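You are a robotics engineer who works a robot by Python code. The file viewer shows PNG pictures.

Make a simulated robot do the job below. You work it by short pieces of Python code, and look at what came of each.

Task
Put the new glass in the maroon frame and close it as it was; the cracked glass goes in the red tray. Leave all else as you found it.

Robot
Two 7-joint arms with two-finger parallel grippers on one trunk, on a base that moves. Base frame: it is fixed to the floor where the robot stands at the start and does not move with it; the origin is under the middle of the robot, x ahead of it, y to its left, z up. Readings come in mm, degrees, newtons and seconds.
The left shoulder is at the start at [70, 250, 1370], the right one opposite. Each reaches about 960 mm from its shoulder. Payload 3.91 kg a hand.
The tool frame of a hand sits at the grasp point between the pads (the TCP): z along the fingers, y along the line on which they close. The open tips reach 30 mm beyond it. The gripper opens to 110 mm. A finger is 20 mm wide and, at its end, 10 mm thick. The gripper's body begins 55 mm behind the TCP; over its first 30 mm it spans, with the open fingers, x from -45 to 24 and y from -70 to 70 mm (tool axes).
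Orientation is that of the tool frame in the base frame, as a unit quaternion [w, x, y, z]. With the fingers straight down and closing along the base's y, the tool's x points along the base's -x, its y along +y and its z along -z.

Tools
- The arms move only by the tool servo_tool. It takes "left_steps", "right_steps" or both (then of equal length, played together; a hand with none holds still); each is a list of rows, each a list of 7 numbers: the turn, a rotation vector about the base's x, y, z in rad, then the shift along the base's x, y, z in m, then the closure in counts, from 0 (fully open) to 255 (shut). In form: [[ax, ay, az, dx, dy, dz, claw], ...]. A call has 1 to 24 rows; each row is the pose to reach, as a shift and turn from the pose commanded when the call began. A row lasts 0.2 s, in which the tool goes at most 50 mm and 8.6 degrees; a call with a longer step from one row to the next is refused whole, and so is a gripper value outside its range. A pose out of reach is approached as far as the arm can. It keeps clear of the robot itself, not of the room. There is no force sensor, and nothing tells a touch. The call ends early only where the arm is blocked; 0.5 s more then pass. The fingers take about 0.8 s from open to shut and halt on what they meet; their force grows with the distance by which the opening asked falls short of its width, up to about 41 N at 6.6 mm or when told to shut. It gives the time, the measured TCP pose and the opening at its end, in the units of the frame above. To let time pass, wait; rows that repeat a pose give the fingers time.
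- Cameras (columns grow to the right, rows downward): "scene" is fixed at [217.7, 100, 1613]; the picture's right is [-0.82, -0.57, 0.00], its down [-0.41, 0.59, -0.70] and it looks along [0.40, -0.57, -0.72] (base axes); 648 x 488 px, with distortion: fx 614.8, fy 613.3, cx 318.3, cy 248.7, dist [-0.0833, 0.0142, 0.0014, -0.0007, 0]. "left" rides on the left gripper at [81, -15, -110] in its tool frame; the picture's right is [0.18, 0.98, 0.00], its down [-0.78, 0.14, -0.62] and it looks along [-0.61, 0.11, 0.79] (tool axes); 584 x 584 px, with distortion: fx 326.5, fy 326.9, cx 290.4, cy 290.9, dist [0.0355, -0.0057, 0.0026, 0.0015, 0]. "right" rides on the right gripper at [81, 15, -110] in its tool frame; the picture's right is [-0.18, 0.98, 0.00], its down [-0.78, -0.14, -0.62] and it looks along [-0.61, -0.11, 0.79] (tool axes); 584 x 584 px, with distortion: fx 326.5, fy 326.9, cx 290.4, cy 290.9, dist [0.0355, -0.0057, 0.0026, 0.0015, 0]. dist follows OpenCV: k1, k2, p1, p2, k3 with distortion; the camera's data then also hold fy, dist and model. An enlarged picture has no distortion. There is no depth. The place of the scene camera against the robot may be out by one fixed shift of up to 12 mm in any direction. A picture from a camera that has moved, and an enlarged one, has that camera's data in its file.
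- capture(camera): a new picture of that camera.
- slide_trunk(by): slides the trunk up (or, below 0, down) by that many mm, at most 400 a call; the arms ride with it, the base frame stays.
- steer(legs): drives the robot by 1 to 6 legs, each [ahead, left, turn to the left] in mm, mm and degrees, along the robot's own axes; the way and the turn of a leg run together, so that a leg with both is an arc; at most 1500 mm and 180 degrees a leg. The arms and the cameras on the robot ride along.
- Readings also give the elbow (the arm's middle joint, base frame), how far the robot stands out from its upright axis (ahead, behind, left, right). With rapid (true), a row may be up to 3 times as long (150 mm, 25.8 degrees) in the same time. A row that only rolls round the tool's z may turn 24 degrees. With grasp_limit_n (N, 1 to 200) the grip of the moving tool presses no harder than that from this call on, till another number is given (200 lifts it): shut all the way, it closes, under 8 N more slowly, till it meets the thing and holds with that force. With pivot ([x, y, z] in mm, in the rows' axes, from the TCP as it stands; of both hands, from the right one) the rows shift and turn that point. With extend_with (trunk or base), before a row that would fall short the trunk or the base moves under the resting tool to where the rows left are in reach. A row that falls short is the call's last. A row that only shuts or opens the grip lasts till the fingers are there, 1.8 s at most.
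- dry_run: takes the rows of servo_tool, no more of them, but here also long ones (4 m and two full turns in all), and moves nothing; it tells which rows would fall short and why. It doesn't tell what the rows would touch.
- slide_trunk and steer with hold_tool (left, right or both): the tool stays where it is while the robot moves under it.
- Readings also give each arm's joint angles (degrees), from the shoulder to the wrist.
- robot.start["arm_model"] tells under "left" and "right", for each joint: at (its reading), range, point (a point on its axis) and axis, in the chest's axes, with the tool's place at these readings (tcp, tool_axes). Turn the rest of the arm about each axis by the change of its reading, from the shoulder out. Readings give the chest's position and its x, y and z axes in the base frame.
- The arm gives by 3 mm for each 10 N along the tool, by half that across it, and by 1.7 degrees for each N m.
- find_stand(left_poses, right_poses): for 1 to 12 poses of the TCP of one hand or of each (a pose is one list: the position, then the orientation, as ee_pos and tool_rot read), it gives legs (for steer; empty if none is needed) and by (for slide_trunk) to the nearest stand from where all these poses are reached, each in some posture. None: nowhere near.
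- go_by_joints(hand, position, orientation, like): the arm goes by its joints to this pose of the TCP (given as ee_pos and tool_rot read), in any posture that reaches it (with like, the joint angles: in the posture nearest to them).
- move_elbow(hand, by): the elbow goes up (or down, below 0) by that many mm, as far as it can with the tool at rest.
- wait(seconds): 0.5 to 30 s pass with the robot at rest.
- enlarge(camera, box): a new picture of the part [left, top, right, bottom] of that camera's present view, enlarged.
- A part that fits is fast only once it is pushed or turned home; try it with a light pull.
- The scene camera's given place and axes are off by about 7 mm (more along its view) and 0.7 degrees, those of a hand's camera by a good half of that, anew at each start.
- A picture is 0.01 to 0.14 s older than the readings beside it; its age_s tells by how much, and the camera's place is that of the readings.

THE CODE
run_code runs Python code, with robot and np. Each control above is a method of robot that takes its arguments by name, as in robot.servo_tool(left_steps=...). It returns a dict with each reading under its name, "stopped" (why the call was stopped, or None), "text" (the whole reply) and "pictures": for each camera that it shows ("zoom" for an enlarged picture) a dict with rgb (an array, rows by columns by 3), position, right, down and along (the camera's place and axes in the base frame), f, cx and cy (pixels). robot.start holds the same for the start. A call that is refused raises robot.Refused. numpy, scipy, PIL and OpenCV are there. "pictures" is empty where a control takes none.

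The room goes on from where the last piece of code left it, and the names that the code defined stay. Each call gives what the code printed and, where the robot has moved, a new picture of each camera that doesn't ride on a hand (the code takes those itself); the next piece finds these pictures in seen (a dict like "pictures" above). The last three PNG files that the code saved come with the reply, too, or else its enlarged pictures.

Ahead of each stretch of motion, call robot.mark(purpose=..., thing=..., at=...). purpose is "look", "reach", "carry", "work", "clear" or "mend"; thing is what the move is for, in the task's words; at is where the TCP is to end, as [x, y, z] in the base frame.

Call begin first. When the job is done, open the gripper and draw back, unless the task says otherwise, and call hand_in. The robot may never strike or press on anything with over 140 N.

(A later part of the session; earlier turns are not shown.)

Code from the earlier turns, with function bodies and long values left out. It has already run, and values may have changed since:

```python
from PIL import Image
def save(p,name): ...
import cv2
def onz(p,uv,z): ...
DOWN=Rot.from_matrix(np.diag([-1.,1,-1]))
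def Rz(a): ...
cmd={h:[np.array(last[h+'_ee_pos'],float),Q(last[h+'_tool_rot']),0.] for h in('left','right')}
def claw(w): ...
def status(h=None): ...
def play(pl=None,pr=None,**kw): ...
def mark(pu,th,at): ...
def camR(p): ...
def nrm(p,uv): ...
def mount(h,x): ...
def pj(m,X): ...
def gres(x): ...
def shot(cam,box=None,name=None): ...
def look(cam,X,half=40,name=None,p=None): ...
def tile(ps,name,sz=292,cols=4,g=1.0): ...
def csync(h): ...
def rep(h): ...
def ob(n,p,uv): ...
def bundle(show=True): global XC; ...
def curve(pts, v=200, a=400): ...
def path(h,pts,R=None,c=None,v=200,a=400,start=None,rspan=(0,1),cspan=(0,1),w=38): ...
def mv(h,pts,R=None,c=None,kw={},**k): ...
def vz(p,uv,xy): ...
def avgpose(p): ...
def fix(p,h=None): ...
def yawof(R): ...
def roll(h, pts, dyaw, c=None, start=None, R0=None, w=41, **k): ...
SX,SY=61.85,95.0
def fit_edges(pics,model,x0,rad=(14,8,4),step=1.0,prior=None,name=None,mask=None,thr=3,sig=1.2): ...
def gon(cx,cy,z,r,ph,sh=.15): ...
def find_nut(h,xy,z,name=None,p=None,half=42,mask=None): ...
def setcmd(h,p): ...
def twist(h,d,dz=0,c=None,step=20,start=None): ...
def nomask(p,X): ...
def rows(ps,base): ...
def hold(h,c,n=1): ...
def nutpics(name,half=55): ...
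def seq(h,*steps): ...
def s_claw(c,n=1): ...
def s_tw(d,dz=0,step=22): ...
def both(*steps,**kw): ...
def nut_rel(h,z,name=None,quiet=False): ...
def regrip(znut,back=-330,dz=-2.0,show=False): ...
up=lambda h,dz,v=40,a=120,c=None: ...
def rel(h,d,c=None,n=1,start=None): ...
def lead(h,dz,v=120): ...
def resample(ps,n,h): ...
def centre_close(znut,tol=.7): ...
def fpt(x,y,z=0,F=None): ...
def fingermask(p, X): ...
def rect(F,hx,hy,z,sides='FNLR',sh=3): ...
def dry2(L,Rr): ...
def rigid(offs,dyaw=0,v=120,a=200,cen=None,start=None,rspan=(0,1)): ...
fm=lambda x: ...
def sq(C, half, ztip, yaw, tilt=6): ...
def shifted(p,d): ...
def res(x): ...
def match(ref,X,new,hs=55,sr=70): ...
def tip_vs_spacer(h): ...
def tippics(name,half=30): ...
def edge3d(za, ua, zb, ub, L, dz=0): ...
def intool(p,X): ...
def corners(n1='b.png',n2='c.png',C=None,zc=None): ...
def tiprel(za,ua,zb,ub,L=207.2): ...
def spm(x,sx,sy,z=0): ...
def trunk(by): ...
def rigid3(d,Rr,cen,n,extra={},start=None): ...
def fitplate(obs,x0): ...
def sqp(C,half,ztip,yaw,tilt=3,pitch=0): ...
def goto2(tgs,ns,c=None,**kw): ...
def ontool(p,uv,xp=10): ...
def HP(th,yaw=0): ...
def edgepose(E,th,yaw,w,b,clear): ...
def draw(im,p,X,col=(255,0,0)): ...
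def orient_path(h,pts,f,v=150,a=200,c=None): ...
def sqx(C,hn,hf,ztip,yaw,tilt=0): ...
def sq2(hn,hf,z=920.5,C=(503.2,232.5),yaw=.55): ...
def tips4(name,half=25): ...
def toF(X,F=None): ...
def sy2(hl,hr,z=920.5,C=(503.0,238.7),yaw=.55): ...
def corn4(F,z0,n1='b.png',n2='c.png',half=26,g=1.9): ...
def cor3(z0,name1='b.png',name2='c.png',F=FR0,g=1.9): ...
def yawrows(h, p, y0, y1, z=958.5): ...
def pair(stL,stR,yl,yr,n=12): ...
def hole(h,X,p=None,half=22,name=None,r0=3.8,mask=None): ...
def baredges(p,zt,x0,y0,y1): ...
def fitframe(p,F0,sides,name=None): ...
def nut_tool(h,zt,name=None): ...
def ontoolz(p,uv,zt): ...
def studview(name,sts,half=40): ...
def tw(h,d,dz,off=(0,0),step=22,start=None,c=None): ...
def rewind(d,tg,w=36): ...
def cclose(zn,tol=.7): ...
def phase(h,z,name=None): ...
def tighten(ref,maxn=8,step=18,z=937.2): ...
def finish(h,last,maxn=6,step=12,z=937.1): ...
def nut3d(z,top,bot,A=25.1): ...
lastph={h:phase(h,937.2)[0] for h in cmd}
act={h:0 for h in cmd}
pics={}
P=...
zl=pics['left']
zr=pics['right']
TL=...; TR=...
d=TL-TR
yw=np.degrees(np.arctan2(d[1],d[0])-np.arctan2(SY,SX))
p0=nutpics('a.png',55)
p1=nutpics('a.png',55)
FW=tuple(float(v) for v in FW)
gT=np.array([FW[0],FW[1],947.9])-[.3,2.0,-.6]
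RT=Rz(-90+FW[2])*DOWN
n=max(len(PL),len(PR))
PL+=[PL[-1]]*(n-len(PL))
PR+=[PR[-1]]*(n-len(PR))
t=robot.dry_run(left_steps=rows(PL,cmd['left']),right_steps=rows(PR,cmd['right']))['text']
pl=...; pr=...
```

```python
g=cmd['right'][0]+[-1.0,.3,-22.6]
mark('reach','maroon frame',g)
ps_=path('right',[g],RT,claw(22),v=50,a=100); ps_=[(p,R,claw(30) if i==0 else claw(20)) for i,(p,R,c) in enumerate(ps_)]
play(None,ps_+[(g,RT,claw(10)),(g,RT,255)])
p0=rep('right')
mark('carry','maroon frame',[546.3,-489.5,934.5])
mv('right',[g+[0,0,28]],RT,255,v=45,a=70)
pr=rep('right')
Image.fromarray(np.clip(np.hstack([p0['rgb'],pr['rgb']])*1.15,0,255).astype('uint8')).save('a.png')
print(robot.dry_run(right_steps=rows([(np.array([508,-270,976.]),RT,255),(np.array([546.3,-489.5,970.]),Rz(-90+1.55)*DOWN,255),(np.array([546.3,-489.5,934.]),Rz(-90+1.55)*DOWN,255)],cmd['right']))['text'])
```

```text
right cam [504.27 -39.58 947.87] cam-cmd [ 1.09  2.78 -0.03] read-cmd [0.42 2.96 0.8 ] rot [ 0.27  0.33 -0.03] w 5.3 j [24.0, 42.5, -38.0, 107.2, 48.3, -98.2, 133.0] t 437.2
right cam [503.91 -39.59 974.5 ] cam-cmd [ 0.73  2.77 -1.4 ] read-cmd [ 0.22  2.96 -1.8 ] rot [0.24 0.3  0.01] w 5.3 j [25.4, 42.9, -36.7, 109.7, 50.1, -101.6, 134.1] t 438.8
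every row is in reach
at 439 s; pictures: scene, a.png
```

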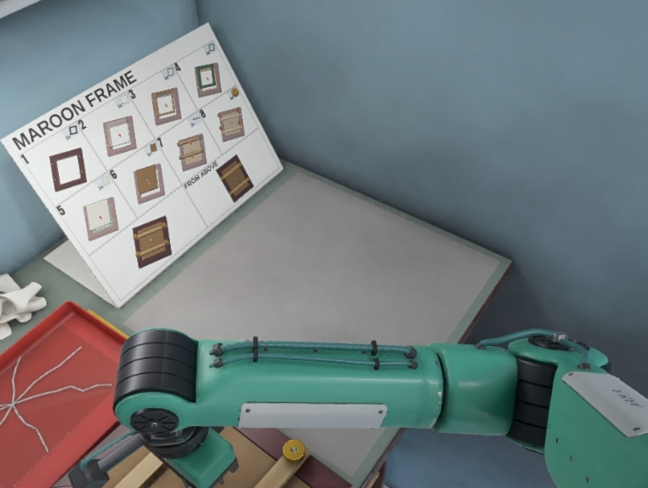

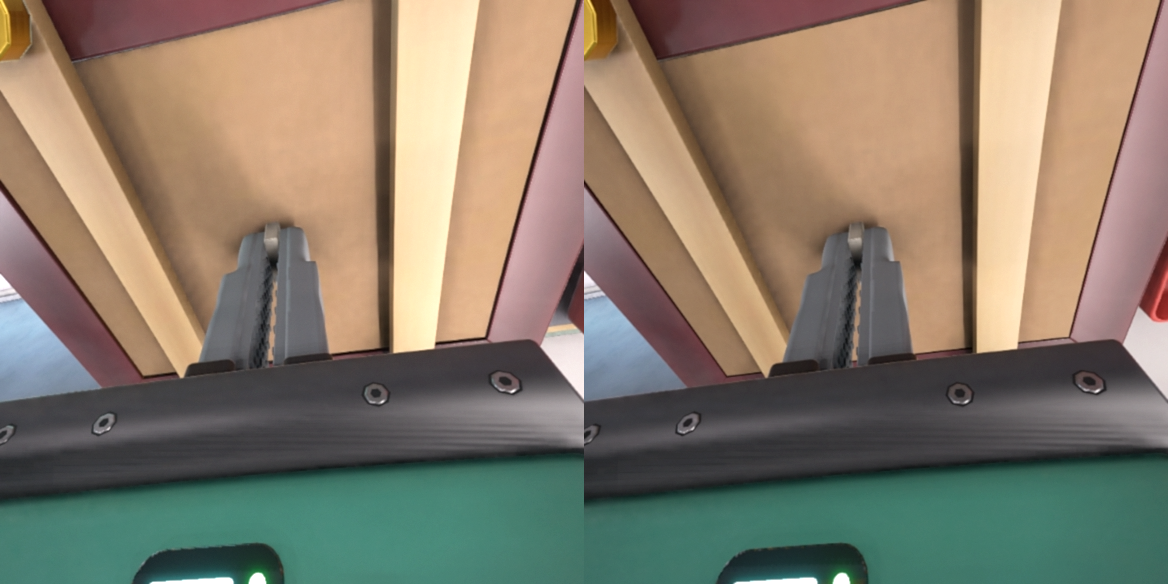

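```python
RH=Rz(-90+1.55)*DOWN; gH=np.array([546.3,-489.5,934.4])-[.3,2.0,0]
mark('carry','maroon frame',gH)
PR=path('right',[np.array([508,-270,976.]),gH+[0,0,38],gH+[0,0,7]],RH,255,v=140,a=130,rspan=(.15,.8))
PR=PR[:-1]+rel('right',[0,0,-7],n=4,start=PR[-1])
play(None,PR)
pr=rep('right'); status('right')
sc=shot('scene')
Image.fromarray(np.hstack([robot.start['pictures']['scene']['rgb'][:, 100:620],sc['rgb'][:,100:620]])).save('a.png')
Image.fromarray(np.clip(pr['rgb']*1.15,0,255).astype('uint8')).save('b.png')
```

```text
right cam [ 546.13 -490.27  937.26] cam-cmd [0.13 1.23 2.86] read-cmd [0.5 1.5 4. ] rot [ 0.    0.06 -0.06] w 5.3 j [34.2, 57.0, -25.9, 48.7, 61.5, -81.5, 66.2] t 444.9
right pos [546.5, -490.0, 938.4] err [0.5 1.5 4. ] roterr [ 0.    0.   -0.01] w 5.3 j [34.2, 57.0, -25.9, 48.7, 61.5, -81.5, 66.2] elb [209.3, -333.2, 1192.4]
t 444.9 stopped None out [603.0, 290.0, 486.0, 787.0] chest [5.4, 245.4, 1368.9]
at 445 s; pictures: scene, a.png, b.png
```

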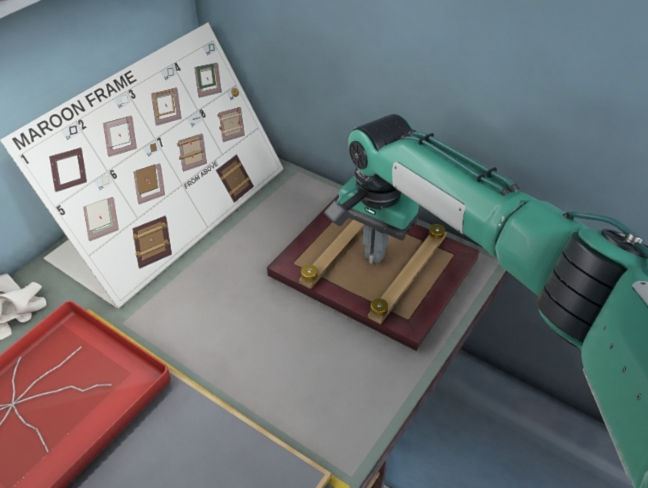

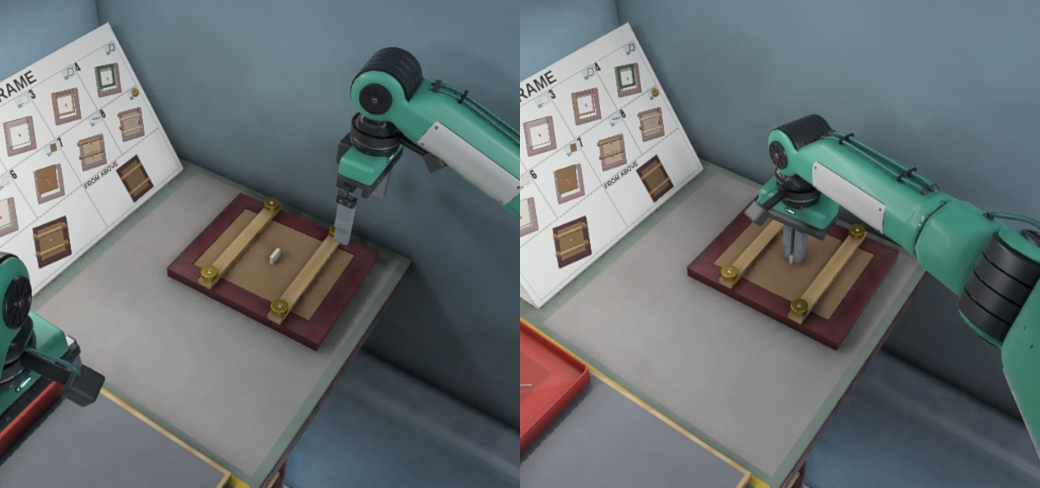

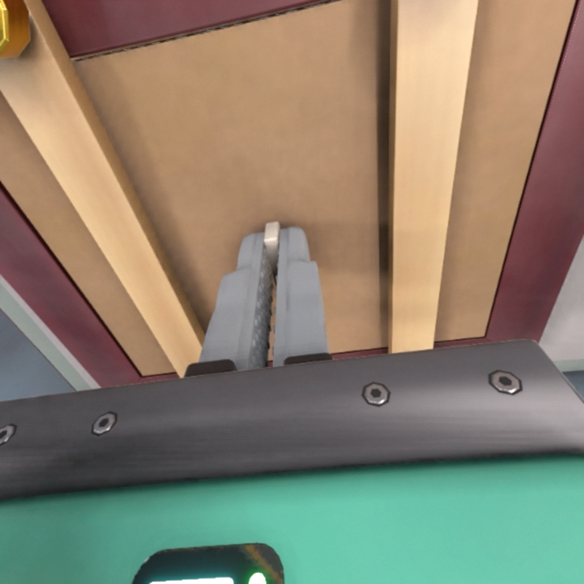

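```python
p0=cmd['right'][0].copy(); e=np.array([470,-330,1100.])
mark('clear','maroon frame',e)
st=[p0+[0,0,3.2],RH,claw(24)]
PR=[(p0+[0,0,3],RH,255),tuple(st)]+path('right',[p0+[0,0,70],e],RH,claw(24),v=190,a=260,start=st)
PR=[(p,R,c if i<6 else claw(70)) for i,(p,R,c) in enumerate(PR)]
play(None,PR)
pr=rep('right'); pl=shot('left'); sc=shot('scene')
z=look('scene',(546,-489,905),115,None,sc)
s0=robot.start['pictures']['scene']['rgb']
Image.fromarray(np.hstack([cv2.resize(s0[160:370,255:495],None,fx=2.4,fy=2.4),cv2.resize(sc['rgb'][160:370,255:495],None,fx=2.4,fy=2.4)])).save('a.png')
save(z,'b.png')
Image.fromarray(np.clip(np.hstack([pl['rgb'],pr['rgb']])*1.1,0,255).astype('uint8')).save('c.png')
```

```text
right cam [ 470.15 -328.93 1099.39] cam-cmd [ 0.15  1.07 -0.61] read-cmd [-0.6  1.3 -0.2] rot [-0.18  0.07  0.01] w 69.8 j [12.9, 81.5, -17.5, 101.7, 80.7, -87.3, 102.6] t 448.1
at 448 s; pictures: scene, a.png, b.png, c.png
```

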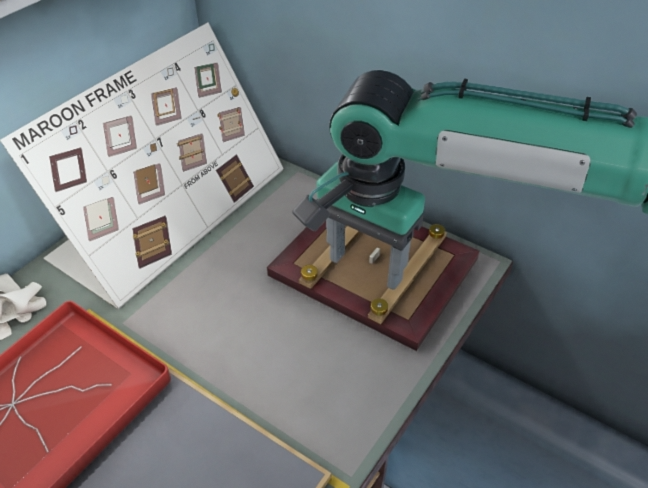

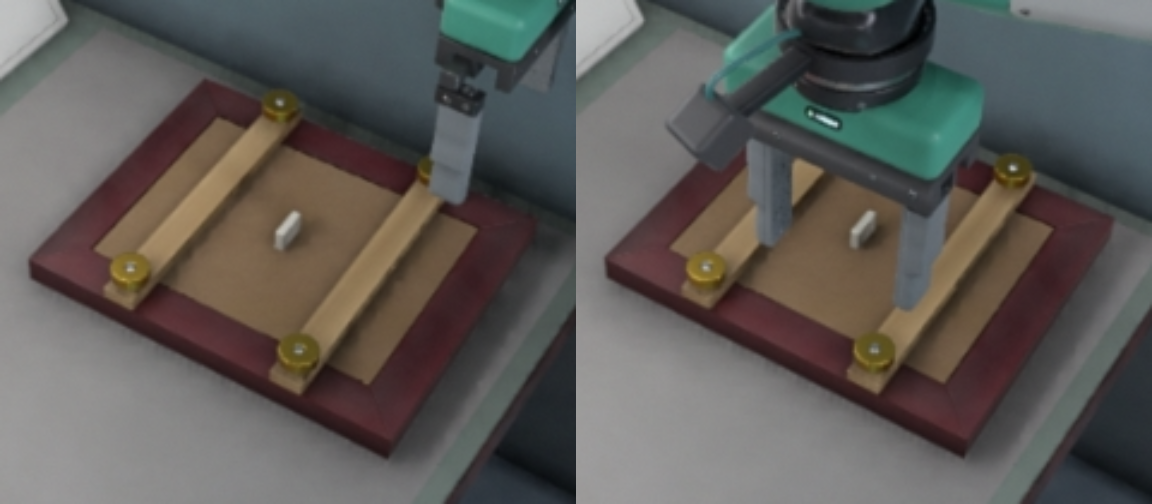

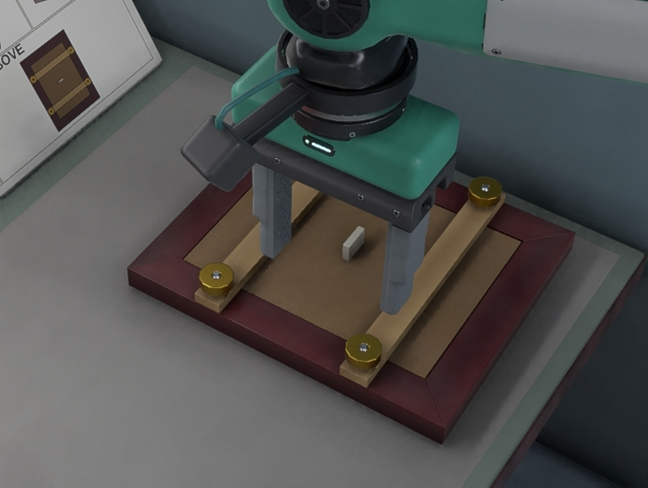

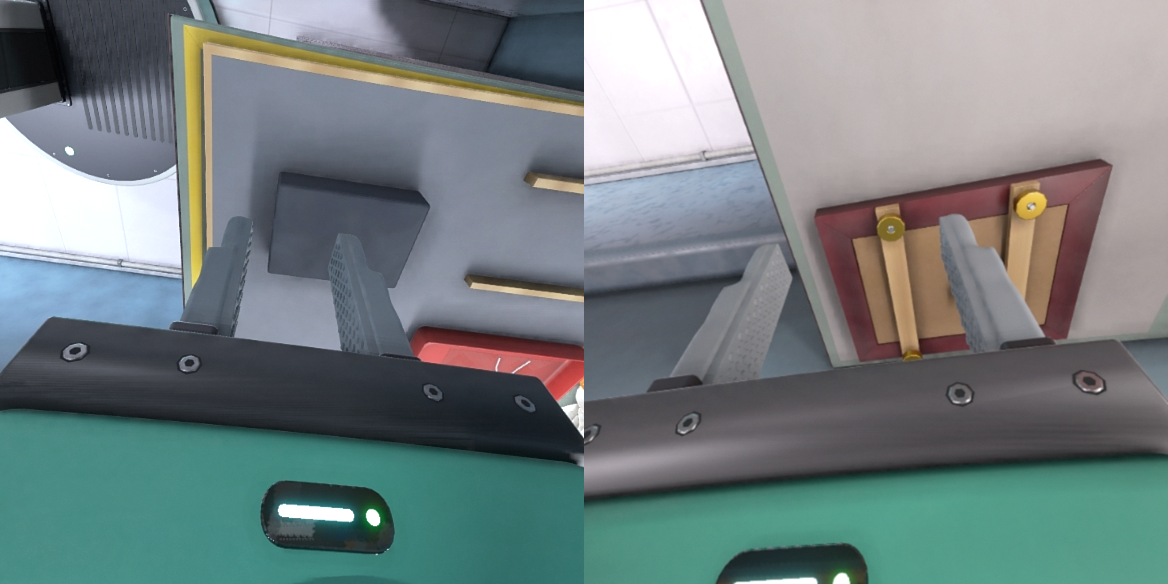

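```python
z=shot('scene',[0,270,240,488]); save(z,'a.png')
z=shot('scene',[0,10,300,310]); save(z,'b.png'); status()
```

```text
left pos [469.7, 299.7, 1081.8] err [-0.3 -0.3  1.8] roterr [ 0.    0.32 -0.13] w 37.9 j [77.9, 28.3, -92.0, 114.1, 77.3, -87.1, -4.8] elb [426.9, 672.3, 1294.1]
right pos [469.4, -328.7, 1099.8] err [-0.6  1.3 -0.2] roterr [-0.08  0.08 -0.01] w 69.8 j [12.9, 81.5, -17.5, 101.7, 80.7, -87.3, 102.6] elb [102.5, -394.8, 1313.8]
t 448.1 stopped None out [527.0, 290.0, 486.0, 716.0] chest [4.5, 245.6, 1371.4]
at 448 s; pictures: a.png, b.png
```

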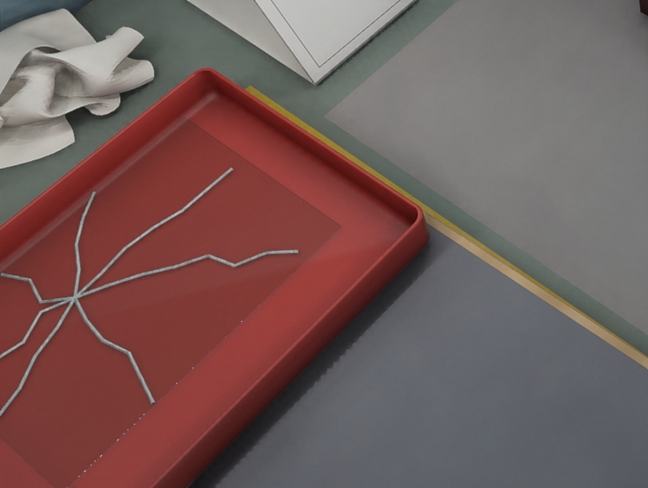

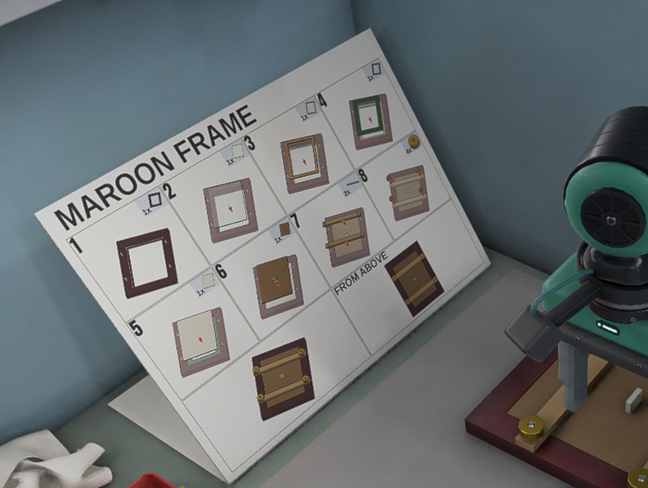

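Request:
hand_in()

```text
Handed in.
```

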